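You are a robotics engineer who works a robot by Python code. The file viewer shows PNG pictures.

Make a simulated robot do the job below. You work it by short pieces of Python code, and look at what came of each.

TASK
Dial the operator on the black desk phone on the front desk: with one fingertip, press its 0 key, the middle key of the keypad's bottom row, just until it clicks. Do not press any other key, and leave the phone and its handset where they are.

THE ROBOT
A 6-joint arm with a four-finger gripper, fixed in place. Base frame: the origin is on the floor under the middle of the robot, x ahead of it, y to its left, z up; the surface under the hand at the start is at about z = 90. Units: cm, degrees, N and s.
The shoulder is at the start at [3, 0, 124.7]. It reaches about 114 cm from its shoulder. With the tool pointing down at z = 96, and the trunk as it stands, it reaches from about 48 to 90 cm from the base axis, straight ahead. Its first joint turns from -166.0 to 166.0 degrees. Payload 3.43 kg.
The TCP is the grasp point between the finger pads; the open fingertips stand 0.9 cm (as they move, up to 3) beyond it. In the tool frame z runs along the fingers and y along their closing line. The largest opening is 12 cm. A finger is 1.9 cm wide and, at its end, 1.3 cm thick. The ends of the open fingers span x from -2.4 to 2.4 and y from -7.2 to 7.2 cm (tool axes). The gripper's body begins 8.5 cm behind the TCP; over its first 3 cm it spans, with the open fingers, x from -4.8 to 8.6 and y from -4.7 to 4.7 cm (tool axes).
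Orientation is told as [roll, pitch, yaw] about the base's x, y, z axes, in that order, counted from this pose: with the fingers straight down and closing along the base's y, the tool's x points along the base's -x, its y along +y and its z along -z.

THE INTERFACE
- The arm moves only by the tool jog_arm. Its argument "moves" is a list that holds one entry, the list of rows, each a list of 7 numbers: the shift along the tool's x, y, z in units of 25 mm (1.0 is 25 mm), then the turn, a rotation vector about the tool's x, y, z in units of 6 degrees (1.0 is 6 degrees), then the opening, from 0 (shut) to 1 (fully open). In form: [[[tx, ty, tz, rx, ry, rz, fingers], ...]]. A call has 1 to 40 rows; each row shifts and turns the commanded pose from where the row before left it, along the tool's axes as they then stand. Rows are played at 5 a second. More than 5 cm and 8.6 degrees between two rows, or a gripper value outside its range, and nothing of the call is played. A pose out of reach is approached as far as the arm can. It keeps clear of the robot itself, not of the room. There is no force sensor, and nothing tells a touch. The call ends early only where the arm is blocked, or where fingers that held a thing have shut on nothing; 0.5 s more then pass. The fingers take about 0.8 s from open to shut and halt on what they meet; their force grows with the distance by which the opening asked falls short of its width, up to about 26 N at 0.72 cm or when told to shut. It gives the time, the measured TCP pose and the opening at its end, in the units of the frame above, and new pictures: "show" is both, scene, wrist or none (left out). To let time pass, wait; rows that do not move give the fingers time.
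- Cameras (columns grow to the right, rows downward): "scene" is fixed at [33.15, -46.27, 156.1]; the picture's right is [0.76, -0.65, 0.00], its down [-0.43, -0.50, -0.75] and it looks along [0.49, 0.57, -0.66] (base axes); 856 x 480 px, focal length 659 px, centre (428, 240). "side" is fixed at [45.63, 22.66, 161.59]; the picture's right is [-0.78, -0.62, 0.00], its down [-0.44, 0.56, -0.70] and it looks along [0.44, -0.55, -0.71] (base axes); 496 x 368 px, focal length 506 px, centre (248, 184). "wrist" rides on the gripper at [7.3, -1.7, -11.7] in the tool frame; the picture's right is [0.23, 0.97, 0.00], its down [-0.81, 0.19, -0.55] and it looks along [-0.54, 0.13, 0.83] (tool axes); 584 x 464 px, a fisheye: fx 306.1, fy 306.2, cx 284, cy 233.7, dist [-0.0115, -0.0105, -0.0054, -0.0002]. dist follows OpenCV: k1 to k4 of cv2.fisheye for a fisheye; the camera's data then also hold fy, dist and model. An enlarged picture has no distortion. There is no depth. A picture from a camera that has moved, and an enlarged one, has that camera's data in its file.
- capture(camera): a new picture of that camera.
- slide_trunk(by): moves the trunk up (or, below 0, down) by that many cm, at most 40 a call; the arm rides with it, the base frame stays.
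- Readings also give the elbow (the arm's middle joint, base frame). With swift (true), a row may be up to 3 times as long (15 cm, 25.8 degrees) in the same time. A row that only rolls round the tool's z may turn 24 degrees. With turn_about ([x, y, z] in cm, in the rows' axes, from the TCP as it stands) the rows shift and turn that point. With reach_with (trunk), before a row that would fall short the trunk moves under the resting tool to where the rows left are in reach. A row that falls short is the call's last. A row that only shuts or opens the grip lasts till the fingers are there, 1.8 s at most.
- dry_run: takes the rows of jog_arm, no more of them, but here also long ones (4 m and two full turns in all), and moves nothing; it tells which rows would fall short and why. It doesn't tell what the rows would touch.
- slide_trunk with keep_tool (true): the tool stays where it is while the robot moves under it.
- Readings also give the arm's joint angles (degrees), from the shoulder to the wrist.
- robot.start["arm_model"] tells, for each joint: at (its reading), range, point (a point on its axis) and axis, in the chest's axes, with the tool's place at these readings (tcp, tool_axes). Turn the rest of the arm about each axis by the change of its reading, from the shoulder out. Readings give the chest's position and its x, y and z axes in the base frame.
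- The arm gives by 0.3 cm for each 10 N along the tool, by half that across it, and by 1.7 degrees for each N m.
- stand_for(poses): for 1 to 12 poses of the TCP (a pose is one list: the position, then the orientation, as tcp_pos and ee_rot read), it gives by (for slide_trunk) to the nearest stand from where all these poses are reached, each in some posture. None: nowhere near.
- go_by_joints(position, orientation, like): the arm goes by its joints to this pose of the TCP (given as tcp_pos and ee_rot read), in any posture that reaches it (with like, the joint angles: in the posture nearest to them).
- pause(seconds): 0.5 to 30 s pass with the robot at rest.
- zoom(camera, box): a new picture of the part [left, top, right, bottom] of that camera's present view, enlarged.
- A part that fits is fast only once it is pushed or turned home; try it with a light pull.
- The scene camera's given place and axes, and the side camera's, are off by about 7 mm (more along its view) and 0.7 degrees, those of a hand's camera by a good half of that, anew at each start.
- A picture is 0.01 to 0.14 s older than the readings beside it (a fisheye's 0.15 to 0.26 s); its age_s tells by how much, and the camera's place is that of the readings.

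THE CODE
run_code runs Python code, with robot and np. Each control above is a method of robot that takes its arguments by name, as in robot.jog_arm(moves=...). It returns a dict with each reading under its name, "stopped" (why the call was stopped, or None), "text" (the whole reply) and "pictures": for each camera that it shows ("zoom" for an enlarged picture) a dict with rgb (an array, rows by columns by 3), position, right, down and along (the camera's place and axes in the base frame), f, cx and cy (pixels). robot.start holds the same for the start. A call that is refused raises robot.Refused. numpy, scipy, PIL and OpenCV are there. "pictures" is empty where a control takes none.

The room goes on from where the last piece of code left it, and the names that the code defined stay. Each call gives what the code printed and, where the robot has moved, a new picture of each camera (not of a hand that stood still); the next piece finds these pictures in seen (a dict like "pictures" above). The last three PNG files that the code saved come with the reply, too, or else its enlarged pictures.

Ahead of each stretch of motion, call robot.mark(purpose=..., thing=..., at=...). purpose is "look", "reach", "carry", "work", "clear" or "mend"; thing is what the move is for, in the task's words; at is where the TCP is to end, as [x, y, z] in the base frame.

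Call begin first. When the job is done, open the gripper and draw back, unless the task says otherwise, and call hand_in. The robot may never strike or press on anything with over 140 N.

Request:
begin()

```text
The code runs in /workdir/runs/start0.
t: 0.0
tcp_pos: [52.58, -3.19, 113.72]
ee_rot: [0.0, 0.0, 0.0]
finger_gap: 11.97
joint angles: [3.8, 16.3, 0.0, 133.6, 0.0, 89.9, -3.8]
elbow: [14.62, -1.02, 164.83]
trunk travel left (down, up): [-23.4, 30.6]
chest position: [0.34, -0.04, 124.76]
chest axes: [[1.0, 0.0002, -0.0025], [-0.0002, 1.0, -0.0004], [0.0025, 0.0004, 1.0]]
at 0 s; pictures: scene, wrist, side
```

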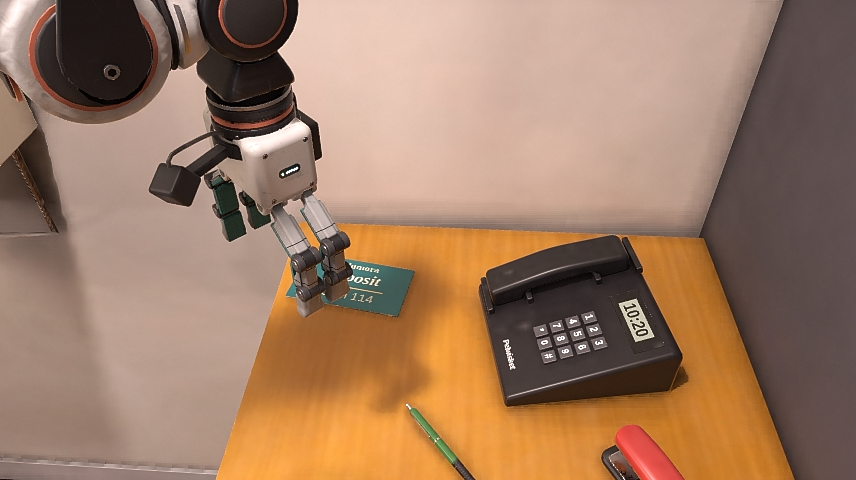

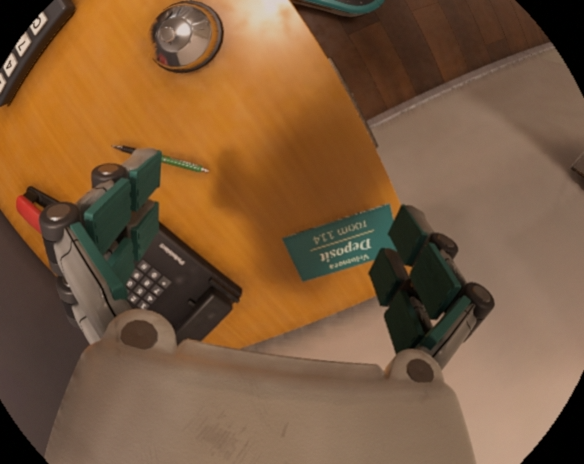

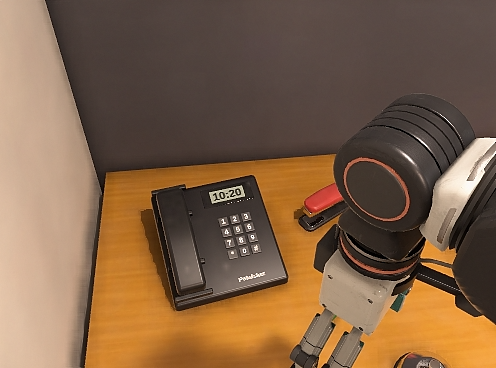

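```python
print(robot.start.keys())
for k,v in robot.start.items():
    if k!='pictures': print(k,v)
from PIL import Image
zs=robot.zoom(camera='scene',box=[510,290,630,380])['pictures']['zoom']
zd=robot.zoom(camera='side',box=[195,200,285,270])['pictures']['zoom']
zf=robot.zoom(camera='scene',box=[190,150,390,330])['pictures']['zoom']
for n,z in (('zs',zs),('zd',zd),('zf',zf)):
    Image.fromarray(z['rgb']).save(n+'.png'); print({k:v for k,v in z.items() if k!='rgb'}, z['rgb'].shape)
```

```text
dict_keys(['stopped', 'text', 't', 'tcp_pos', 'ee_rot', 'finger_gap', 'joint angles', 'elbow', 'trunk travel left (down, up)', 'chest position', 'chest axes', 'pictures', 'arm_model'])
stopped None
text t: 0.0
tcp_pos: [52.58, -3.19, 113.72]
ee_rot: [0.0, 0.0, 0.0]
finger_gap: 11.97
joint angles: [3.8, 16.3, 0.0, 133.6, 0.0, 89.9, -3.8]
elbow: [14.62, -1.02, 164.83]
trunk travel left (down, up): [-23.4, 30.6]
chest position: [0.34, -0.04, 124.76]
chest axes: [[1.0, 0.0002, -0.0025], [-0.0002, 1.0, -0.0004], [0.0025, 0.0004, 1.0]]
t 0.0
tcp_pos [52.58, -3.19, 113.72]
ee_rot [0.0, 0.0, 0.0]
finger_gap 11.97
joint angles [3.8, 16.3, 0.0, 133.6, 0.0, 89.9, -3.8]
elbow [14.62, -1.02, 164.83]
trunk travel left (down, up) [-23.4, 30.6]
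chest position [0.34, -0.04, 124.76]
chest axes [[1.0, 0.0002, -0.0025], [-0.0002, 1.0, -0.0004], [0.0025, 0.0004, 1.0]]
arm_model {'at': [3.79, 16.27, 0.0, 133.59, 0.0, 89.91, -3.79], 'range': [[-164.0, 164.0], [-52.0, 84.0], [0.0, 0.0], [28.0, 167.0], [-164.0, 164.0], [-115.0, 115.0], [-172.0, 172.0]], 'point': [[2.74, -0.05, -17.42], [2.69, -0.06, 0.08], [6.15, -0.29, 12.07], [14.22, -0.84, 40.04], [42.04, -2.67, 13.63], [52.02, -3.33, 13.66], [52.04, -3.33, 7.16]], 'axis': [[0.0025, 0.0004, -1.0], [0.0, 0.0, 0.0], [0.0, 0.0, 0.0], [0.0, 0.0, 0.0], [0.9978, -0.066, 0.0024], [0.066, 0.9978, 0.0007], [0.004, 0.0004, -1.0]], 'slides': [False, False, False, False, False, False, False], 'tcp': [52.11, -3.32, -10.64], 'tool_axes': [[-1.0, -0.0001, -0.004], [-0.0001, 1.0, 0.0004], [0.004, 0.0004, -1.0]]}
{'position': array([ 33.15, -46.27, 156.1 ]), 'right': array([ 0.7584, -0.6518,  0.    ]), 'down': array([-0.4324, -0.5031, -0.7483]), 'along': array([ 0.4878,  0.5675, -0.6633]), 'f': 3516.8, 'cx': -329.3, 'cy': -266.7, 'age_s': 0.051} (480, 856, 3)
{'position': array([ 45.63,  22.66, 161.59]), 'right': array([-0.7823, -0.6229,  0.    ]), 'down': array([-0.4449,  0.5587, -0.7   ]), 'along': array([ 0.436 , -0.5476, -0.7142]), 'f': 2657.7, 'cx': 290.1, 'cy': -84.1, 'age_s': 0.032} (368, 496, 3)
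{'position': array([ 33.15, -46.27, 156.1 ]), 'right': array([ 0.7584, -0.6518,  0.    ]), 'down': array([-0.4324, -0.5031, -0.7483]), 'along': array([ 0.4878,  0.5675, -0.6633]), 'f': 1758.4, 'cx': 796.0, 'cy': 240.0, 'age_s': 0.051} (480, 856, 3)
at 0 s; pictures: zs.png, zd.png, zf.png
```

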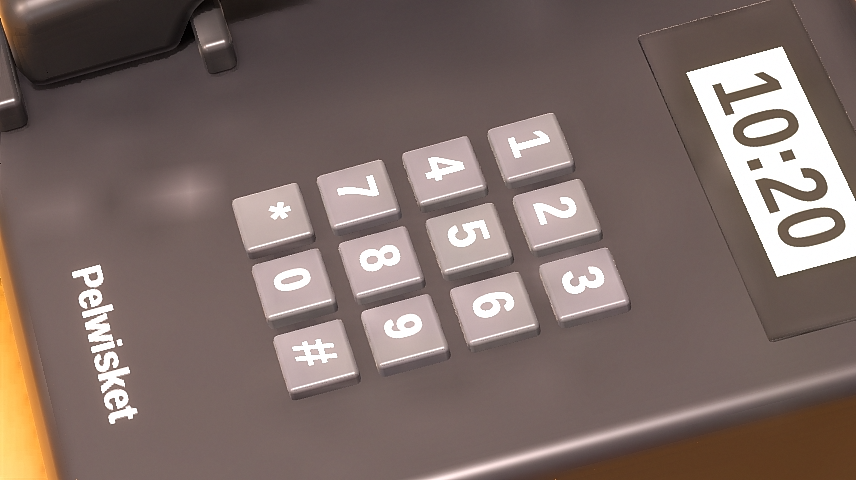

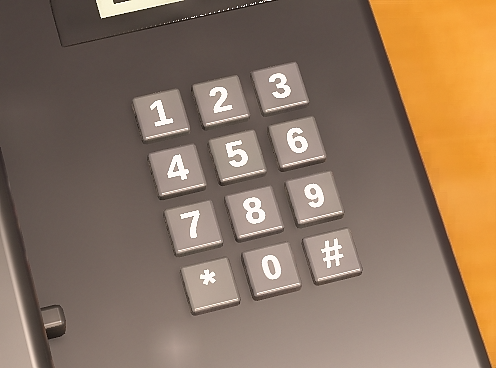

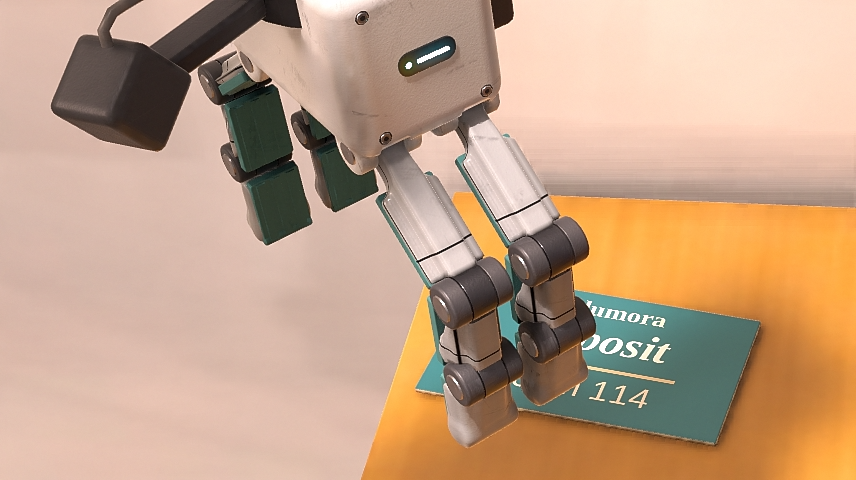

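```python
import cv2
def ray(c,u,v):
    d=np.array(c['along'])+np.array(c['right'])*(u-c['cx'])/c['f']+np.array(c['down'])*(v-c['cy'])/c['f']
    return np.array(c['position'],float), d/np.linalg.norm(d)
def proj(c,p):
    q=np.array(p)-np.array(c['position'])
    z=q@np.array(c['along'])
    return np.stack([c['cx']+c['f']*(q@np.array(c['right']))/z, c['cy']+c['f']*(q@np.array(c['down']))/z],-1)
def tri(rs):
    A=np.zeros((3,3));b=np.zeros(3)
    for o,d in rs:
        M=np.eye(3)-np.outer(d,d);A+=M;b+=M@o
    p=np.linalg.solve(A,b)
    return p,[np.linalg.norm(np.cross(p-o,d)) for o,d in rs]
ks={'1':(529,145),'2':(555,211),'3':(583,282),'4':(444,168),'5':(468,235),'6':(494,306),'7':(358,191),'8':(380,259),'9':(404,329),'*':(273,214),'0':(293,282),'#':(315,354)}
kd={'1':(161,112),'2':(221,99),'3':(280,85),'4':(177,168),'5':(237,154),'6':(297,140),'7':(194,225),'8':(254,210),'9':(315,196),'*':(210,283),'0':(271,268),'#':(333,253)}
K={}
for k in ks:
    K[k],e=tri([ray(zs,*ks[k]),ray(zd,*kd[k])]); print(k,K[k].round(2),np.round(e,2))
P=np.array(list(K.values())); c=P.mean(0); U,S,Vt=np.linalg.svd(P-c); print(S,Vt)
print({k:v for k,v in robot.start['pictures']['wrist'].items() if k!='rgb'})
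zw=robot.zoom(camera='wrist',box=[100,220,220,330])['pictures']['zoom']
zw2=robot.zoom(camera='wrist',box=[40,130,200,290])['pictures']['zoom']
zw3=robot.zoom(camera='wrist',box=[350,190,510,350])['pictures']['zoom']
for n,z in (('zw',zw),('zw2',zw2),('zw3',zw3)):
    Image.fromarray(z['rgb']).save(n+'.png'); print({k:v for k,v in z.items() if k!='rgb'}, z['rgb'].shape)
```

```text
1 [ 83.36 -18.17  95.77] [0.17 0.17]
2 [ 82.22 -19.82  95.76] [0.15 0.15]
3 [ 81.11 -21.5   95.72] [0.16 0.16]
4 [ 81.79 -17.08  95.18] [0.15 0.15]
5 [ 80.66 -18.73  95.17] [0.15 0.15]
6 [ 79.53 -20.41  95.14] [0.15 0.15]
7 [ 80.18 -15.99  94.63] [0.15 0.15]
8 [ 79.06 -17.64  94.61] [0.17 0.17]
9 [ 77.92 -19.3   94.6 ] [0.16 0.16]
* [ 78.62 -14.88  94.05] [0.16 0.16]
0 [ 77.48 -16.53  94.03] [0.17 0.17]
# [ 76.32 -18.22  94.02] [0.17 0.17]
[7.79068476 5.69455058 0.044769  ] [[-0.78766938  0.54713532 -0.28323116]
 [-0.56776502 -0.82311579 -0.01110258]
 [-0.23920666  0.15206358  0.9589874 ]]
{'position': array([ 45.55,  -4.92, 125.37]), 'right': array([-2.301e-01,  9.732e-01, -7.000e-04]), 'down': array([0.8118, 0.1924, 0.5514]), 'along': array([ 0.5367,  0.1263, -0.8342]), 'f': 306.1, 'cx': 284.0, 'cy': 233.7, 'fy': 306.2, 'dist': array([-0.0115, -0.0105, -0.0054, -0.0002]), 'model': 'fisheye', 'age_s': 0.207}
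{'position': array([ 45.55,  -4.92, 125.37]), 'right': array([-2.301e-01,  9.732e-01, -7.000e-04]), 'down': array([0.8118, 0.1924, 0.5514]), 'along': array([ 0.5367,  0.1263, -0.8342]), 'f': 1144.6, 'cx': 826.7, 'cy': 104.9, 'age_s': 0.207} (584, 584, 3)
{'position': array([ 45.55,  -4.92, 125.37]), 'right': array([-2.301e-01,  9.732e-01, -7.000e-04]), 'down': array([0.8118, 0.1924, 0.5514]), 'along': array([ 0.5367,  0.1263, -0.8342]), 'f': 699.4, 'cx': 781.3, 'cy': 371.9, 'age_s': 0.207} (584, 584, 3)
{'position': array([ 45.55,  -4.92, 125.37]), 'right': array([-2.301e-01,  9.732e-01, -7.000e-04]), 'down': array([0.8118, 0.1924, 0.5514]), 'along': array([ 0.5367,  0.1263, -0.8342]), 'f': 750.4, 'cx': -165.5, 'cy': 166.7, 'age_s': 0.207} (584, 584, 3)
at 0 s; pictures: zw.png, zw2.png, zw3.png
```

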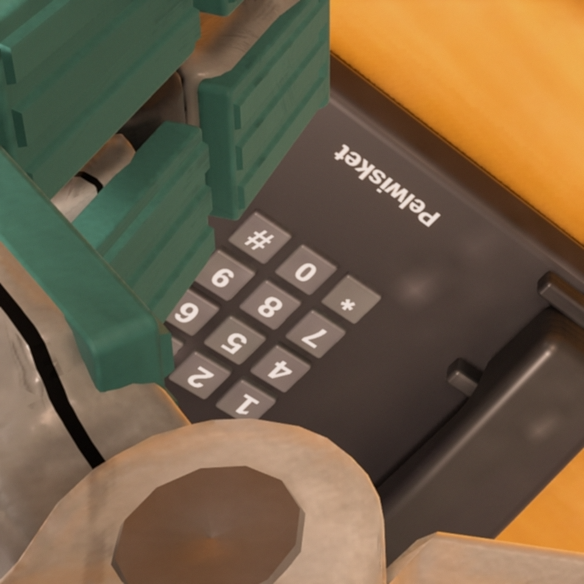

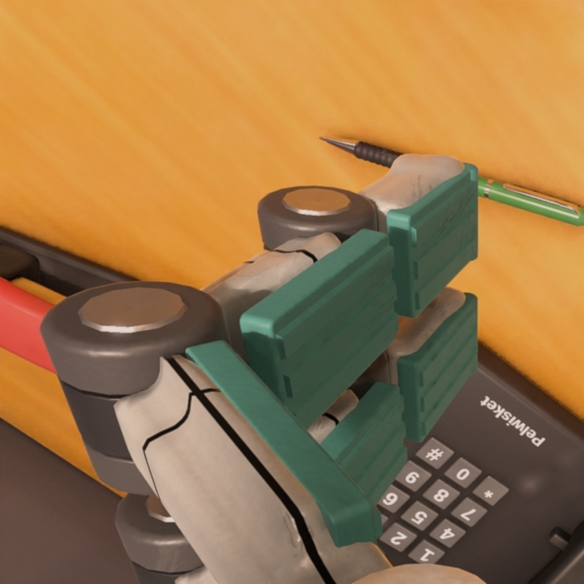

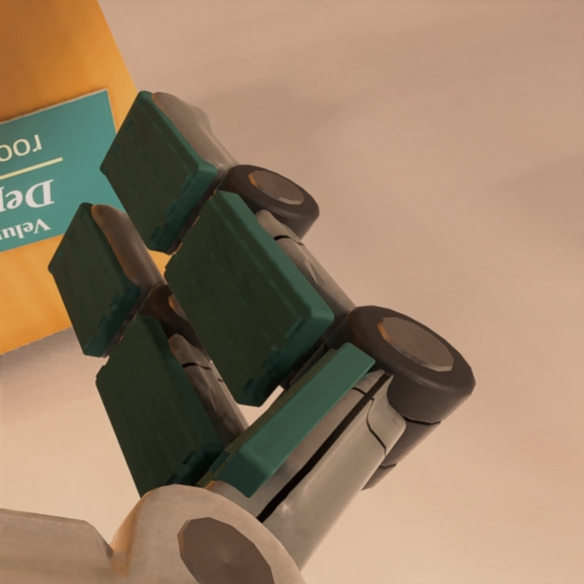

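```python
def Z(cam,box,name=None):
    z=robot.zoom(camera=cam,box=box)['pictures']['zoom']
    if name: Image.fromarray(z['rgb']).save(name+'.png')
    return z
f1=Z('scene',[280,255,370,325],'f1')
f2=Z('scene',[200,180,290,250],'f2')
f3=Z('scene',[460,220,720,480],'f3')
```

```text
at 0 s; pictures: f1.png, f2.png, f3.png
```

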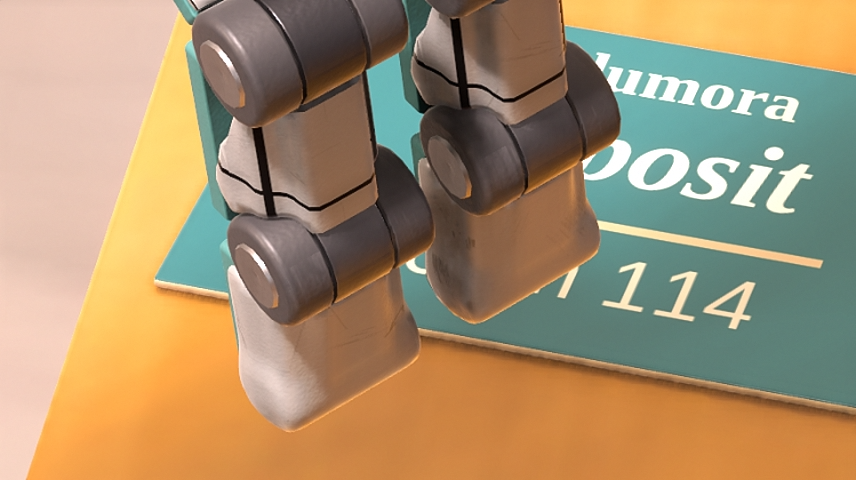

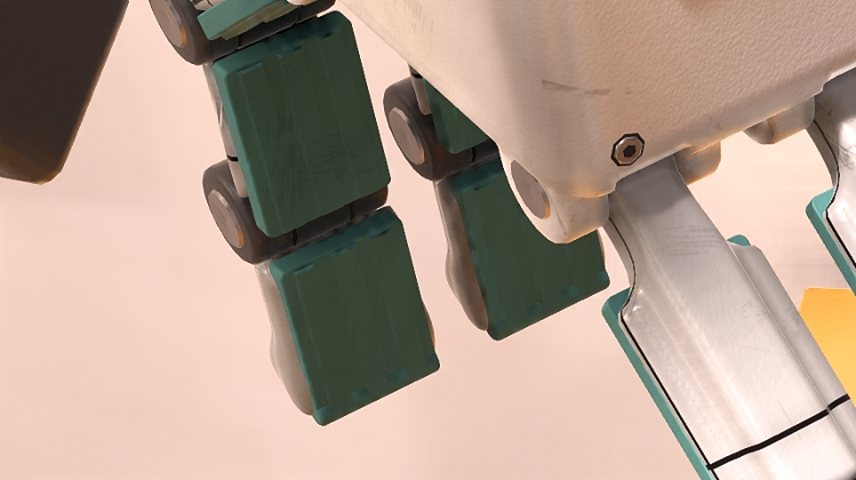

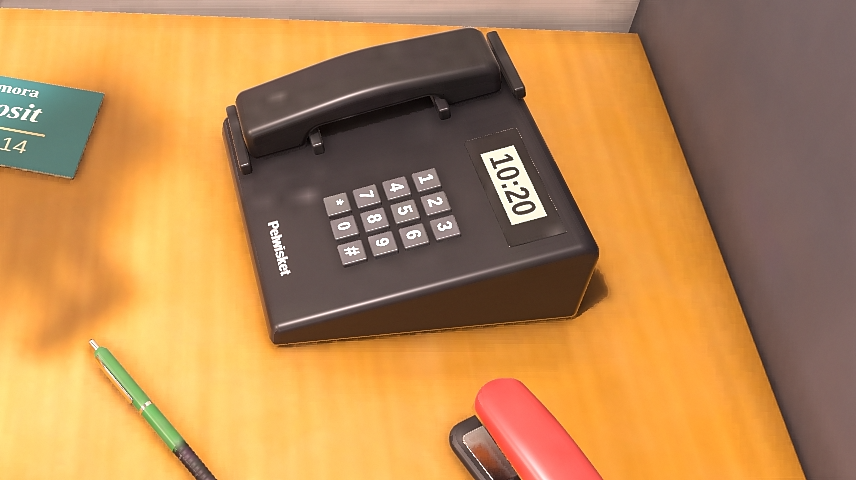

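```python
from scipy.spatial.transform import Rotation as Rot
R0=np.diag([-1.,1,-1])
def Rof(rpy): return Rot.from_euler('xyz',rpy,degrees=True).as_matrix()@R0
def rpyof(R): return Rot.from_matrix(R@R0.T).as_euler('xyz',degrees=True)
p0=np.array(robot.start['tcp_pos']); Rs=Rof(robot.start['ee_rot'])
def overlay(z,pts,name,col=(255,0,0),sc=1):
    im=cv2.resize(z['rgb'].copy(),None,fx=sc,fy=sc,interpolation=cv2.INTER_CUBIC)
    for p in pts:
        u,v=proj(z,p)*sc
        cv2.drawMarker(im,(int(round(u)),int(round(v))),col,cv2.MARKER_CROSS,10,1)
    Image.fromarray(im).save(name+'.png')
tips=[np.array([x,y,0.9]) for x in (-2.4,-.5,.5,2.4) for y in (-7.2,-5.985,5.985,7.2)]
w1=Z('wrist',[100,140,200,250]); w2=Z('wrist',[350,195,460,315])
overlay(w1,[p0+Rs@t for t in tips],'w1',sc=1.5);overlay(w2,[p0+Rs@t for t in tips],'w2',sc=1.5);overlay(zf,[p0+Rs@t for t in tips],'zfo',sc=1.5)
```

```text
at 0 s; pictures: w1.png, w2.png, zfo.png
```

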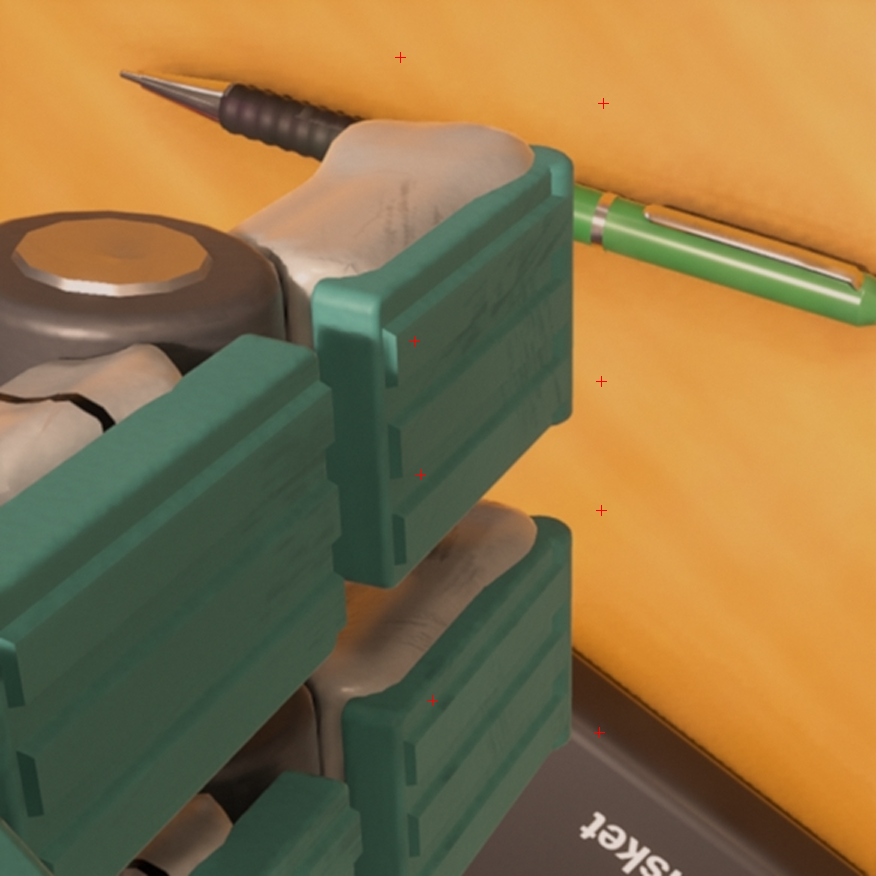

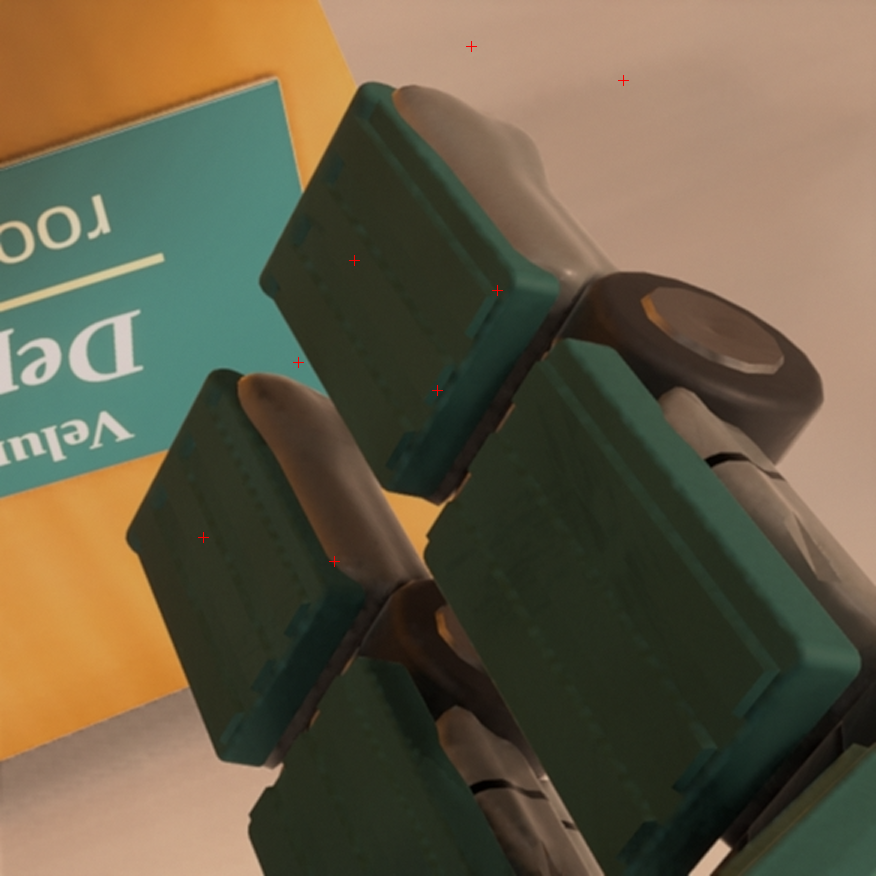

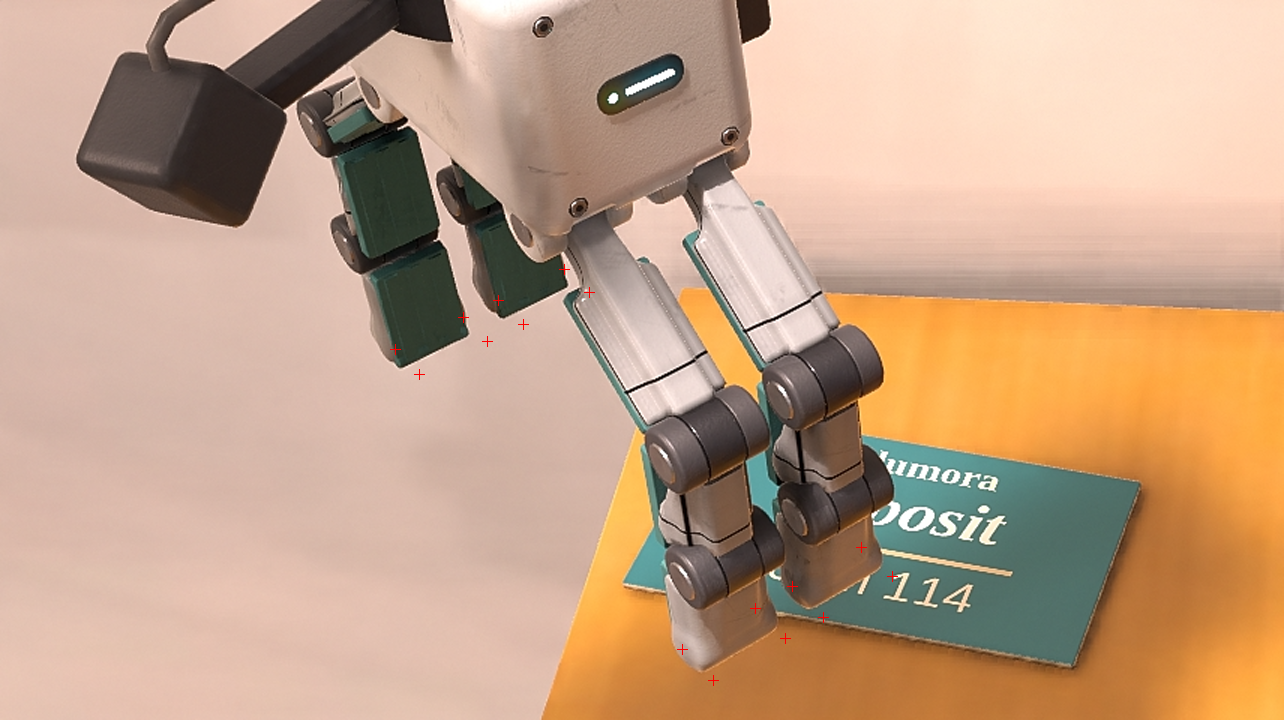

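```python
names=list('123456789*0#')
grid={k:np.array([(i%3-1)*2.0,(3-i//3)*2.0]) for i,k in enumerate(names)}  # (r,u) relative to key 0
S=80 # px per cm
def g2r(g): return np.array([(g[0]+3.5)*S,(7.5-g[1])*S])
def rectify(z,pts):
    ks_=[k for k in pts]
    H,_=cv2.findHomography(np.array([g2r(grid[k]) for k in ks_]),np.array([pts[k] for k in ks_],float))
    im=cv2.warpPerspective(z['rgb'],H,(7*S,9*S),flags=cv2.INTER_CUBIC|cv2.WARP_INVERSE_MAP)
    return H,im
kw={'#':(260,238),'0':(305,270),'*':(351,301),'9':(223,276),'8':(269,306),'7':(316,336),'5':(233,341),'4':(281,371),'2':(199,376),'1':(247,404)}
Hs,rs_=rectify(zs,ks);Hd,rd_=rectify(zd,kd);Hw,rw_=rectify(zw,kw)
Image.fromarray(np.hstack([rs_,rd_,rw_])).save('rect.png')
def onplane(c,u,v,z):
    o,d=ray(c,u,v); return o+d*(z-o[2])/d[2]
sc0=robot.start['pictures']['scene']; sd0=robot.start['pictures']['side']
print('stapler nose',tri([ray(sc0,628,430),ray(sd0,307,204)]))
print('phone corners',onplane(f3,275,345,90),onplane(f3,575,317,90),'pen',onplane(f3,91,341,90.5))
print('desk corner',tri([ray(sc0,703,238),ray(sd0,106,172)]))
d1=Z('side',[270,240,400,368],'d1')
d2=Z('side',[90,160,300,320],'d2')
```

```text
stapler nose (array([ 74.59866315, -30.70398879,  95.19363834]), [np.float64(0.28622661274820216), np.float64(0.28622661274820765)])
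phone corners [ 69.53596577 -18.21313117  90.        ] [ 85.85964083 -29.42829082  90.        ] pen [ 60.63010126 -10.61579792  90.5       ]
desk corner (array([113.5047687 , -16.67797432,  90.3290319 ]), [np.float64(0.1415618160650239), np.float64(0.14156181606503296)])
at 0 s; pictures: rect.png, d1.png, d2.png
```

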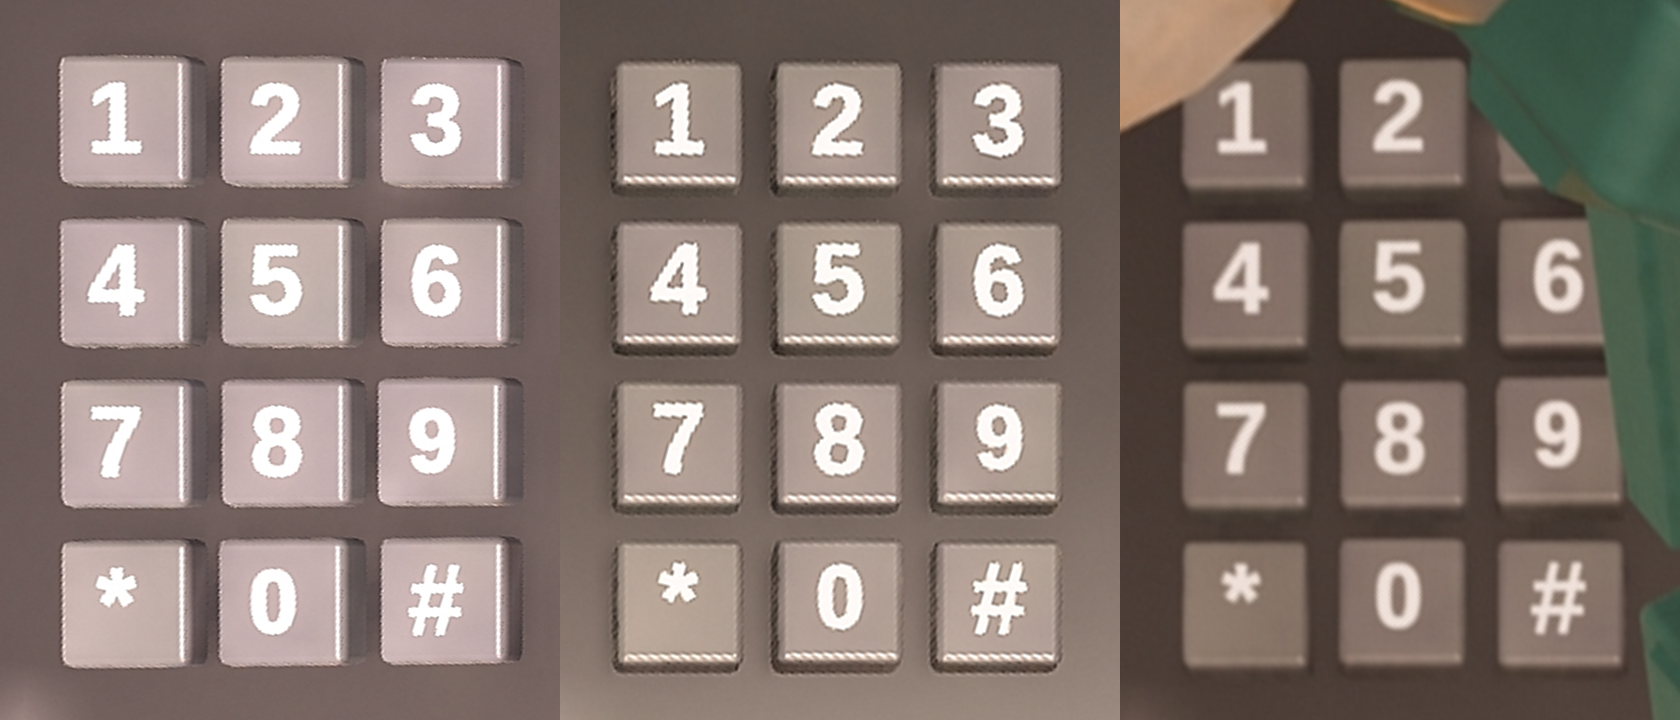

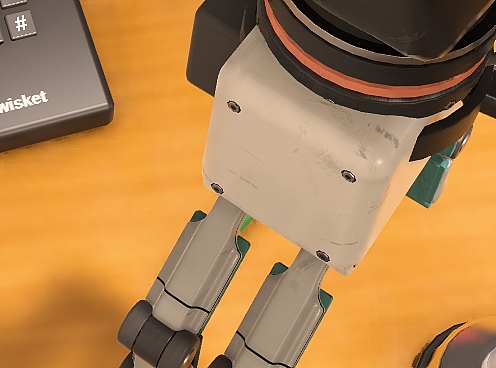

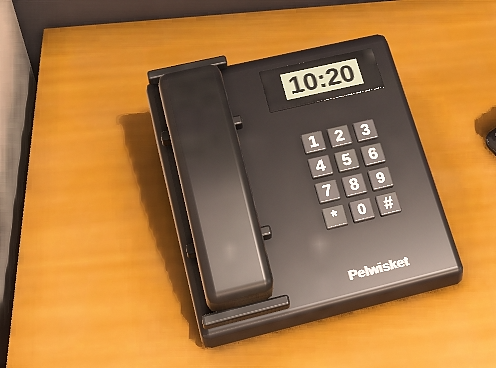

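```python
from scipy import ndimage as ndi
def glyphs(z,pts,use=None):
    H,im=rectify(z,pts); g=im.astype(float).mean(2); out={}
    for k in (use or pts):
        c=g2r(grid[k]).astype(int); a,b=38,46
        w=g[c[1]-b:c[1]+b+1,c[0]-a:c[0]+a+1]
        lo=np.percentile(w,35); hi=np.percentile(w,97)
        m=np.clip((w-(lo+0.4*(hi-lo)))/(0.3*(hi-lo)),0,1)
        lab,n=ndi.label(m>0.05); big=1+np.argmax(ndi.sum(m,lab,range(1,n+1))); m=m*(lab==big)
        cy,cx=ndi.center_of_mass(m)
        q=H@np.array([c[0]-a+cx,c[1]-b+cy,1]); out[k]=q[:2]/q[2]
    return out
gs=glyphs(zs,ks);gd=glyphs(zd,kd);gw=glyphs(zw,kw)
for k in names:
    p,e=tri([ray(zs,*gs[k]),ray(zd,*gd[k])]);print(k,p.round(3),np.round(e,3))
a1=Z('wrist',[275,190,405,300]); a2=Z('scene',[280,250,430,330]); a3=Z('wrist',[160,140,230,200]); a4=Z('scene',[380,390,480,470])
def pad(im,h,w):
    o=np.zeros((h,w,3),np.uint8);o[:im.shape[0],:im.shape[1]]=im;return o
Image.fromarray(np.hstack([a1['rgb'],a3['rgb']])).save('a13.png')
Image.fromarray(np.vstack([a2['rgb'],a4['rgb']])).save('a24.png')
a5=Z('scene',[235,125,335,225],'a5')
```

```text
1 [ 83.346 -18.115  95.78 ] [0.146 0.146]
2 [ 82.241 -19.787  95.765] [0.142 0.142]
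3 [ 81.096 -21.488  95.75 ] [0.144 0.144]
4 [ 81.759 -17.064  95.223] [0.159 0.159]
5 [ 80.671 -18.702  95.211] [0.157 0.157]
6 [ 79.523 -20.356  95.18 ] [0.154 0.154]
7 [ 80.267 -16.006  94.692] [0.174 0.174]
8 [ 79.059 -17.611  94.641] [0.17 0.17]
9 [ 77.919 -19.272  94.684] [0.166 0.166]
* [ 78.757 -14.953  94.153] [0.182 0.182]
0 [ 77.456 -16.506  94.141] [0.181 0.181]
# [ 76.337 -18.18   94.056] [0.18 0.18]
at 0 s; pictures: a13.png, a24.png, a5.png
```

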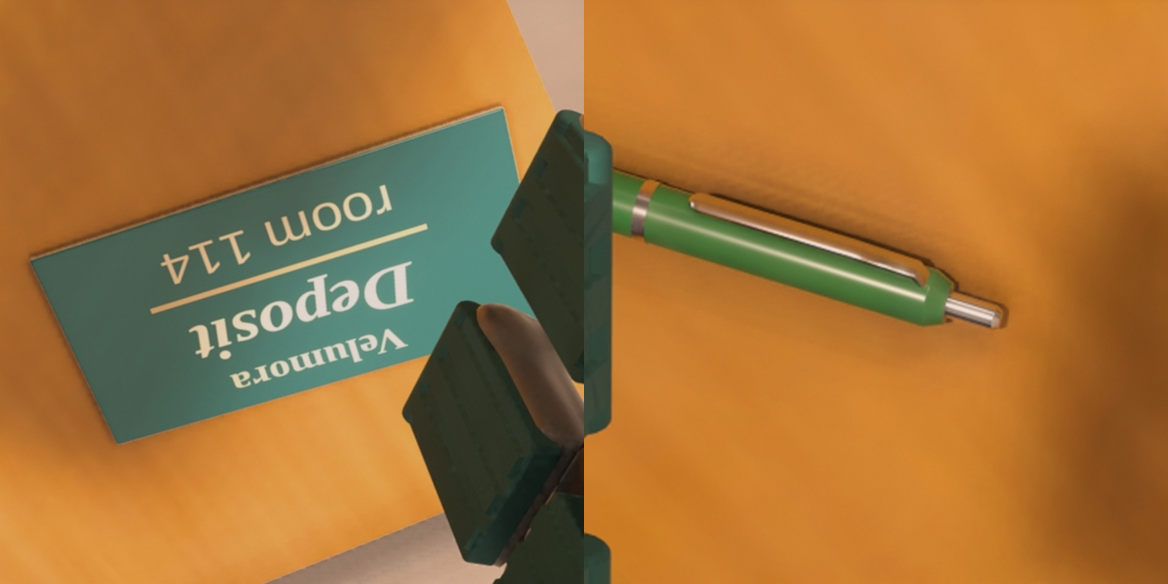

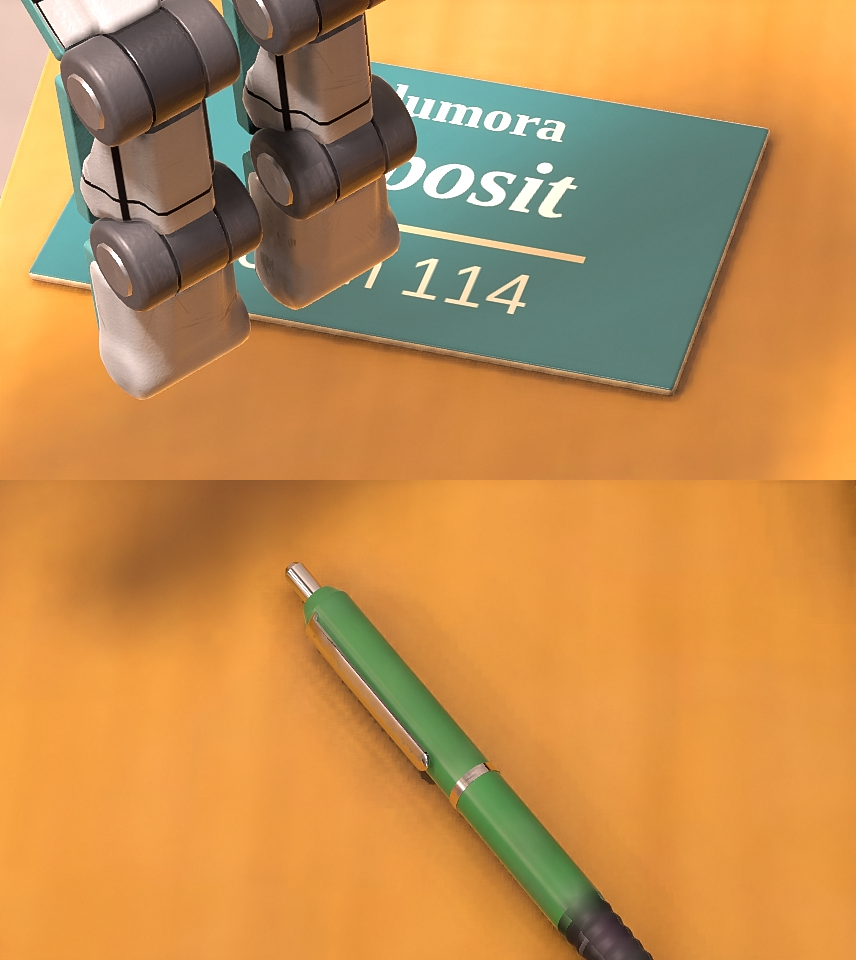

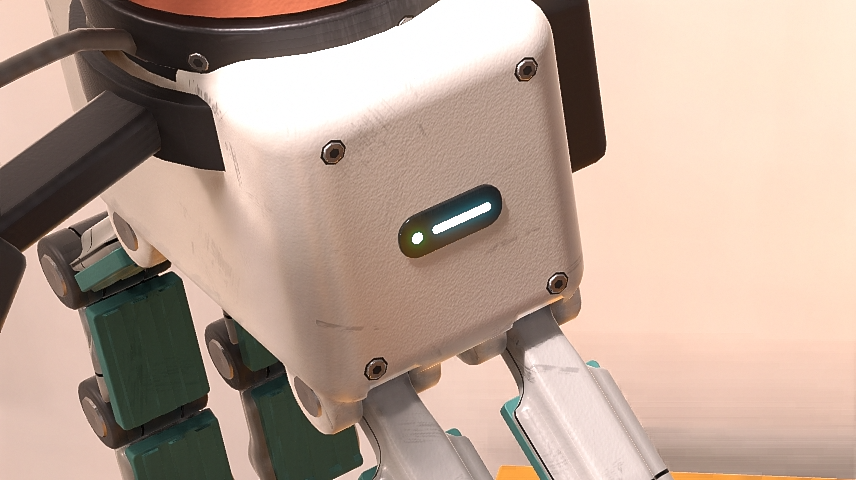

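```python
from scipy.optimize import least_squares
def camR(c): 
    M=np.stack([c['right'],c['down'],c['along']],1); U,_,V=np.linalg.svd(M); return U@V
wr0=robot.start['pictures']['wrist']
NOM={'scene':(np.array(sc0['position']),camR(sc0)),'side':(np.array(sd0['position']),camR(sd0)),
     'wrist':(Rs.T@(np.array(wr0['position'])-p0),Rs.T@camR(wr0))}
POSES=[(p0,Rs)]
OBS=[]
def ob(cam,z,i,pt,uv,s=1.5): OBS.append((cam,i,pt,np.array([(uv[0]-z['cx'])/z['f'],(uv[1]-z['cy'])/z['f']]),s/z['f']))
for cam,z,g in (('scene',zs,gs),('side',zd,gd),('wrist',zw,gw)):
    for k in g: ob(cam,z,0,('key',k),g[k],0.5)
G=lambda n,sx,sy:('g',n,sx,sy)
for pt,uv in [(G('su',1,-1),(333,152)),(G('su',-1,-1),(526,69)),(G('sl',1,-1),(376,368)),(G('sl',-1,-1),(557,282)),(G('cb',1,-1),(307,396)),(G('cb',1,1),(124,231)),(G('cm',1,1),(54,276))]: ob('scene',a5,0,pt,uv)
for pt,uv in [(G('su',-1,1),(233,106)),(G('su',1,1),(348,176)),(G('sl',-1,1),(216,188)),(G('sl',1,1),(322,256))]: ob('side',d1,0,pt,uv)
for pt,uv in [(G('cm',1,-1),(221,75)),(G('cd',1,-1),(255,276)),(G('cd',-1,-1),(448,167))]: ob('scene',f1,0,pt,uv,2)
for pt,uv in [(G('cd',1,1),(224,219)),(G('cd',-1,1),(405,138)),(G('po',1,1),(323,424)),(G('pi',1,1),(438,366)),(G('pi',-1,1),(498,338)),(G('po',-1,1),(608,283))]: ob('scene',f2,0,pt,uv,2.5)
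for pt,uv in [(G('cd',1,-1),(112,252)),(G('po',1,-1),(570,160)),(G('pi',1,-1),(571,417)),(G('pi',-1,-1),(570,530)),(G('po',-1,-1),(570,742))]: ob('wrist',w1,0,pt,np.array(uv)/1.5,2.5)
for pt,uv in [(G('cd',1,1),(717,327)),(G('po',1,1),(364,86)),(G('pi',1,1),(260,285)),(G('pi',-1,1),(214,372)),(G('po',-1,1),(127,540))]: ob('wrist',w2,0,pt,np.array(uv)/1.5,2.5)
ob('wrist',zw2,0,G('cm',1,-1),(132,308),2);ob('wrist',zw3,0,G('cm',1,1),(417,343),2);ob('wrist',zw,0,G('cb',1,-1),(212,535),4)
FREE={}
for n,(ua,ub) in {'c1':((30,260),(673,390)),'c2':((118,443),(768,128)),'c3':((502,108),(29,274)),'c4':((151,312),(585,260))}.items():
    ob('wrist',a1,0,('w',n),ua);ob('scene',a2,0,('w',n),ub);FREE[n]=tri([ray(a1,*ua),ray(a2,*ub)])[0]
ob('wrist',a3,0,('w','pen'),(1000-584,317),3);ob('scene',a4,0,('w','pen'),(293,568-480),3);FREE['pen']=tri([ray(a3,416,317),ray(a4,293,88)])[0]
ob('scene',f3,0,('w','dc'),(638,33),2);ob('side',d2,0,('w','dc'),(43,28),2);FREE['dc']=np.array([113.5,-16.7,90.3])
u_=-Vt[0];r_=Vt[1];n_=Vt[2];RK0=np.stack([r_,u_,n_],1);print(np.linalg.det(RK0))
PAR={'scene':np.zeros(6),'side':np.zeros(6),'wrist':np.zeros(6),'kp':np.r_[K['0'],0,0,0],'pitch':np.array([2.0]),
 'su':np.array([2.5,4.5,-14]),'sl':np.array([2.5,4.5,-9.5]),'cb':np.array([2.7,3.5,-8.]),'cm':np.array([2.7,7,-4.5]),'cd':np.array([2.6,7,-2.]),'pad':np.array([2.35,.55,6.05,.88])}
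for k in names: PAR['k'+k]=np.zeros(2)
for n in FREE: PAR['w'+n]=FREE[n]
PAR['pose0']=np.zeros(6)
rv=lambda v:Rot.from_rotvec(np.radians(v)).as_matrix()
def toolpose(P,i):
    p,R=POSES[i];d=P['pose%d'%i];return p+d[:3],R@rv(d[3:])
def campose(P,cam,i):
    c,R=NOM[cam];c=c+P[cam][:3];R=R@rv(P[cam][3:])
    if cam=='wrist':
        p,Rt=toolpose(P,i);return p+Rt@c,Rt@R
    return c,R
def gpt(P,n,sx,sy):
    if n in('su','sl'): return P[n]*[sx,sy,1]
    xo,xi,yp,zp=P['pad']
    if n=='po': return np.array([sx*xo,sy*yp,zp])
    if n=='pi': return np.array([sx*xi,sy*yp,zp])
    q=P[n]*[1,sy,1]
    return q-[xo+xi,0,0] if sx<0 else q
def keyframe(P): return P['kp'][:3],RK0@rv(P['kp'][3:])
def point(P,pt,i):
    if pt[0]=='key':
        o,R=keyframe(P);return o+R[:,:2]@(grid[pt[1]]*P['pitch'][0]/2+P['k'+pt[1]])
    if pt[0]=='w': return P['w'+pt[1]]
    p,R=toolpose(P,i);return p+R@gpt(P,*pt[1:])
def solve(verbose=True):
    keys=list(PAR);sz=[len(PAR[k]) for k in keys];ix=np.r_[0,np.cumsum(sz)]
    un=lambda x:{k:x[ix[j]:ix[j+1]] for j,k in enumerate(keys)}
    def res(x):
        P=un(x);r=[];cc={}
        for cam,i,pt,m,s in OBS:
            if (cam,i) not in cc: cc[cam,i]=campose(P,cam,i)
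            c,R=cc[cam,i];q=R.T@(point(P,pt,i)-c);r.append((q[:2]/q[2]-m)/s)
        for cam,st,sr in(('scene',.6,.5),('side',.6,.5),('wrist',.35,.35)): r+= [P[cam][:3]/st,P[cam][3:]/sr]
        for k in names: r.append(P['k'+k]/(0.01 if k in '08#' else 0.06 if k!='*' else 0.2))
        r.append((P['pad']-[2.35,.55,6.05,.88])/[.1,.1,.05,.05])
        for i in range(len(POSES)): r.append(P['pose%d'%i]/[.03,.03,.03,.08,.08,.08])
        return np.concatenate(r)
    s=least_squares(res,np.concatenate([PAR[k] for k in keys]).astype(float),loss='soft_l1',f_scale=2)
    PAR.update(un(s.x));sd=un(np.sqrt(np.diag(np.linalg.inv(s.jac.T@s.jac))))
    if verbose:
        print('cost',s.cost,len(s.fun),len(s.x))
        for k in keys:
            if not(k[0]=='k' and k!='kp'): print(k,PAR[k].round(3),sd[k].round(2))
        for j,o in enumerate(OBS):
            e=s.fun[2*j:2*j+2]
            if np.abs(e).max()>2.5: print('big',o[:3],e.round(1))
solve()
print(keyframe(PAR))
```

```text
1.0000000000000002
cost 19.879664376302244 210 92
scene [-0.081  0.138 -0.596  0.109  0.394  0.52 ] [0.21 0.31 0.29 0.18 0.19 0.14]
side [-0.262  0.417 -0.227  0.142  0.256  0.19 ] [0.15 0.22 0.34 0.13 0.17 0.18]
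wrist [ 0.584  0.282 -0.618  0.151  0.296 -0.222] [0.06 0.04 0.09 0.19 0.16 0.06]
kp [ 77.412 -16.735  93.643  -0.591  -0.878  -0.361] [0.2  0.11 0.21 0.25 0.28 0.25]
pitch [2.019] [0.02]
su [  1.767   4.402 -14.128] [0.02 0.15 0.13]
sl [ 1.765  4.406 -9.906] [0.02 0.13 0.11]
cb [ 2.49   3.131 -8.93 ] [0.05 0.04 0.08]
cm [ 2.48   7.41  -5.562] [0.04 0.06 0.07]
cd [ 2.494  7.321 -2.134] [0.03 0.05 0.07]
pad [2.354 0.469 6.048 0.884] [0.02 0.01 0.04 0.05]
wc1 [68.934  0.957 89.816] [0.18 0.12 0.27]
wc2 [76.251  6.126 89.859] [0.24 0.17 0.3 ]
wc3 [59.695 14.099 89.836] [0.17 0.25 0.36]
wc4 [69.981  5.563 89.89 ] [0.2  0.15 0.29]
wpen [ 60.858 -10.641  90.07 ] [0.13 0.09 0.24]
wdc [113.912 -17.228  89.55 ] [0.55 0.2  0.43]
pose0 [ 0.001 -0.001  0.002 -0.002  0.01  -0.024] [0.03 0.03 0.03 0.08 0.08 0.08]
(array([ 77.41187399, -16.73477097,  93.64263847]), array([[-0.57626397,  0.7864417 , -0.22232698],
       [-0.8172615 , -0.55390898,  0.15896062],
       [ 0.00186435,  0.27330255,  0.96192632]]))
at 0 s; pictures: none, as the robot has not moved
```

```python
def fix(z,cam,i=0):
    c,R=campose(PAR,cam,i);o=dict(z);o.update(position=c,right=R[:,0],down=R[:,1],along=R[:,2]);return o
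O,RK=keyframe(PAR);r_,u_,n_=RK.T
f3c=fix(f3,'scene')
stap=[onplane(f3c,476,400,94),onplane(f3c,497,379,94.5),onplane(f3c,450,436,91),onplane(f3c,472,416,91)]
TIP=np.array([-2.3,6.2,0.88])
for yaw in(-35,-27,-20):
    R=Rof([0,0,yaw]);p=O+r_*0.25+u_*0.05-R@TIP
    print(yaw,p.round(2),[(R.T@(s-p)).round(1) for s in stap])
    for cam in('scene','side'):
        d=R.T@(campose(PAR,cam,0)[0]-O);print('  ',cam,(d/-d[2]).round(2))
def rows_path(poses,p,R,g=1.0):
    out=[]
    for q,Q in poses:
        out.append([*(R.T@(q-p)/2.5),*(np.degrees(Rot.from_matrix(R.T@Q).as_rotvec())/6),g]);p,R=q,Q
    return [[float(v) for v in r] for r in out]
Rg=Rof([0,0,-27]);pc=O+r_*0.25+u_*0.05-Rg@TIP;ph=pc+n_*2.5
B=[p0,p0+np.array([10,-10,-1.5]),ph+n_*9,ph]
N=15;path=[]
for k in range(1,N+1):
    t=k/N;s=0.5*t+0.5*(3*t*t-2*t**3)
    q=(1-s)**3*B[0]+3*s*(1-s)**2*B[1]+3*s*s*(1-s)*B[2]+s**3*B[3]
    a=min(1,t/0.8);a=3*a*a-2*a**3
    path.append((q,Rof([0,0,-27*a])))
rows=rows_path(path,p0,Rs)
print(np.array([q for q,_ in path]).round(1));print(np.round(rows,2))
print(robot.dry_run(moves=[rows])['text'])
```

```text
-35 [ 71.87 -20.73  94.54] [array([-6.5, -7.1,  0.5]), array([-8. , -6.2,  0. ]), array([-5.4, -7.5,  3.5]), array([-7.1, -6.4,  3.5])]
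   scene [ 0.31 -0.8  -1.  ]
   side [ 0.72  0.21 -1.  ]
-27 [ 72.44 -21.45  94.54] [array([-4.6, -7.6,  0.5]), array([-6.2, -6.9,  0. ]), array([-3.5, -7.8,  3.5]), array([-5.3, -6.9,  3.5])]
   scene [ 0.42 -0.75 -1.  ]
   side [ 0.69  0.31 -1.  ]
-20 [ 73.03 -22.01  94.54] [array([-2.9, -7.8,  0.5]), array([-4.6, -7.3,  0. ]), array([-1.8, -7.9,  3.5]), array([-3.7, -7.2,  3.5])]
   scene [ 0.51 -0.69 -1.  ]
   side [ 0.65  0.39 -1.  ]
[[ 53.8  -4.4 113.5]
 [ 55.2  -5.8 113.2]
 [ 56.9  -7.5 112.7]
 [ 58.8  -9.3 112. ]
 [ 60.7 -11.1 111.1]
 [ 62.6 -12.9 110. ]
 [ 64.4 -14.6 108.7]
 [ 66.  -16.1 107.3]
 [ 67.5 -17.4 105.7]
 [ 68.8 -18.5 104. ]
 [ 69.8 -19.4 102.4]
 [ 70.6 -20.1 100.7]
 [ 71.2 -20.5  99.3]
 [ 71.6 -20.9  98. ]
 [ 71.9 -21.   96.9]]
[[-0.47 -0.47  0.08  0.    0.    0.09  1.  ]
 [-0.6  -0.58  0.13  0.    0.    0.24  1.  ]
 [-0.7  -0.64  0.2   0.    0.    0.37  1.  ]
 [-0.79 -0.66  0.27  0.    0.    0.46  1.  ]
 [-0.84 -0.63  0.36  0.    0.    0.53  1.  ]
 [-0.87 -0.57  0.44  0.    0.    0.56  1.  ]
 [-0.86 -0.48  0.52  0.    0.    0.56  1.  ]
 [-0.81 -0.39  0.58  0.    0.    0.53  1.  ]
 [-0.74 -0.3   0.63  0.    0.    0.46  1.  ]
 [-0.64 -0.21  0.66  0.    0.    0.37  1.  ]
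 [-0.52 -0.15  0.67  0.    0.    0.24  1.  ]
 [-0.41 -0.1   0.65  0.    0.    0.09  1.  ]
 [-0.3  -0.06  0.59  0.    0.    0.    1.  ]
 [-0.21 -0.04  0.52  0.    0.    0.    1.  ]
 [-0.13 -0.02  0.41  0.    0.    0.    1.  ]]
every row is in reach
at 0 s; pictures: scene, wrist, side
```

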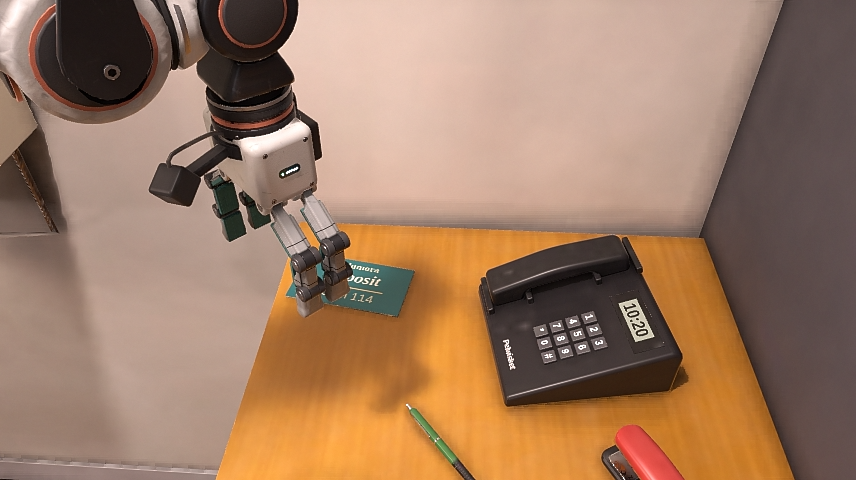

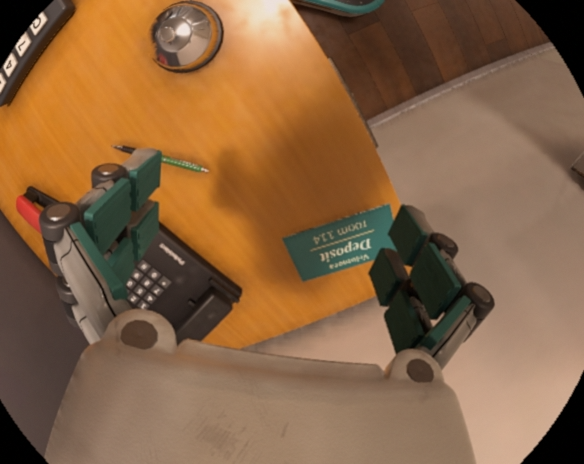

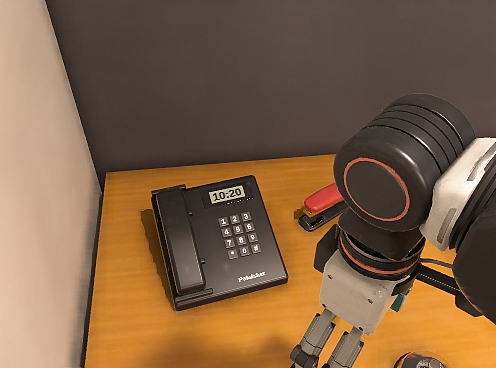

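```python
YAW=-29
Rg=Rof([0,0,YAW]);pc=O+r_*0.25+u_*0.05-Rg@TIP;ph=pc+n_*2.0
B=[p0,p0+np.array([10,-10,-3]),ph+n_*8,ph]
N=15;path=[]
for k in range(1,N+1):
    t=k/N;s=0.35*t+0.65*(3*t*t-2*t**3)
    q=(1-s)**3*B[0]+3*s*(1-s)**2*B[1]+3*s*s*(1-s)*B[2]+s**3*B[3]
    a=min(1,t/0.8);a=3*a*a-2*a**3
    path.append((q,Rof([0,0,YAW*a])))
robot.mark(purpose='reach',thing='0 key of the black desk phone',at=[float(v) for v in ph])
m1=robot.jog_arm(moves=[rows_path(path,p0,Rs)])
print(ph,m1['text'])
```

```text
[ 71.84503116 -20.95644062  96.46062231] t: 4.2
tcp_pos: [71.82, -20.94, 96.41]
ee_rot: [0.0, 0.1, -29.1]
finger_gap: 11.97
joint angles: [17.1, 55.6, 0.0, 134.9, 0.1, 89.9, 12.0]
elbow: [35.84, -9.76, 148.25]
joints allow a turn about the tool's z of: [160.0, -180.0]
trunk travel left (down, up): [-23.4, 30.6]
chest position: [0.41, 0.01, 124.64]
chest axes: [[1.0, 0.0, -0.0038], [0.0, 1.0, 0.0005], [0.0038, -0.0005, 1.0]]
at 4 s; pictures: scene, wrist, side
```

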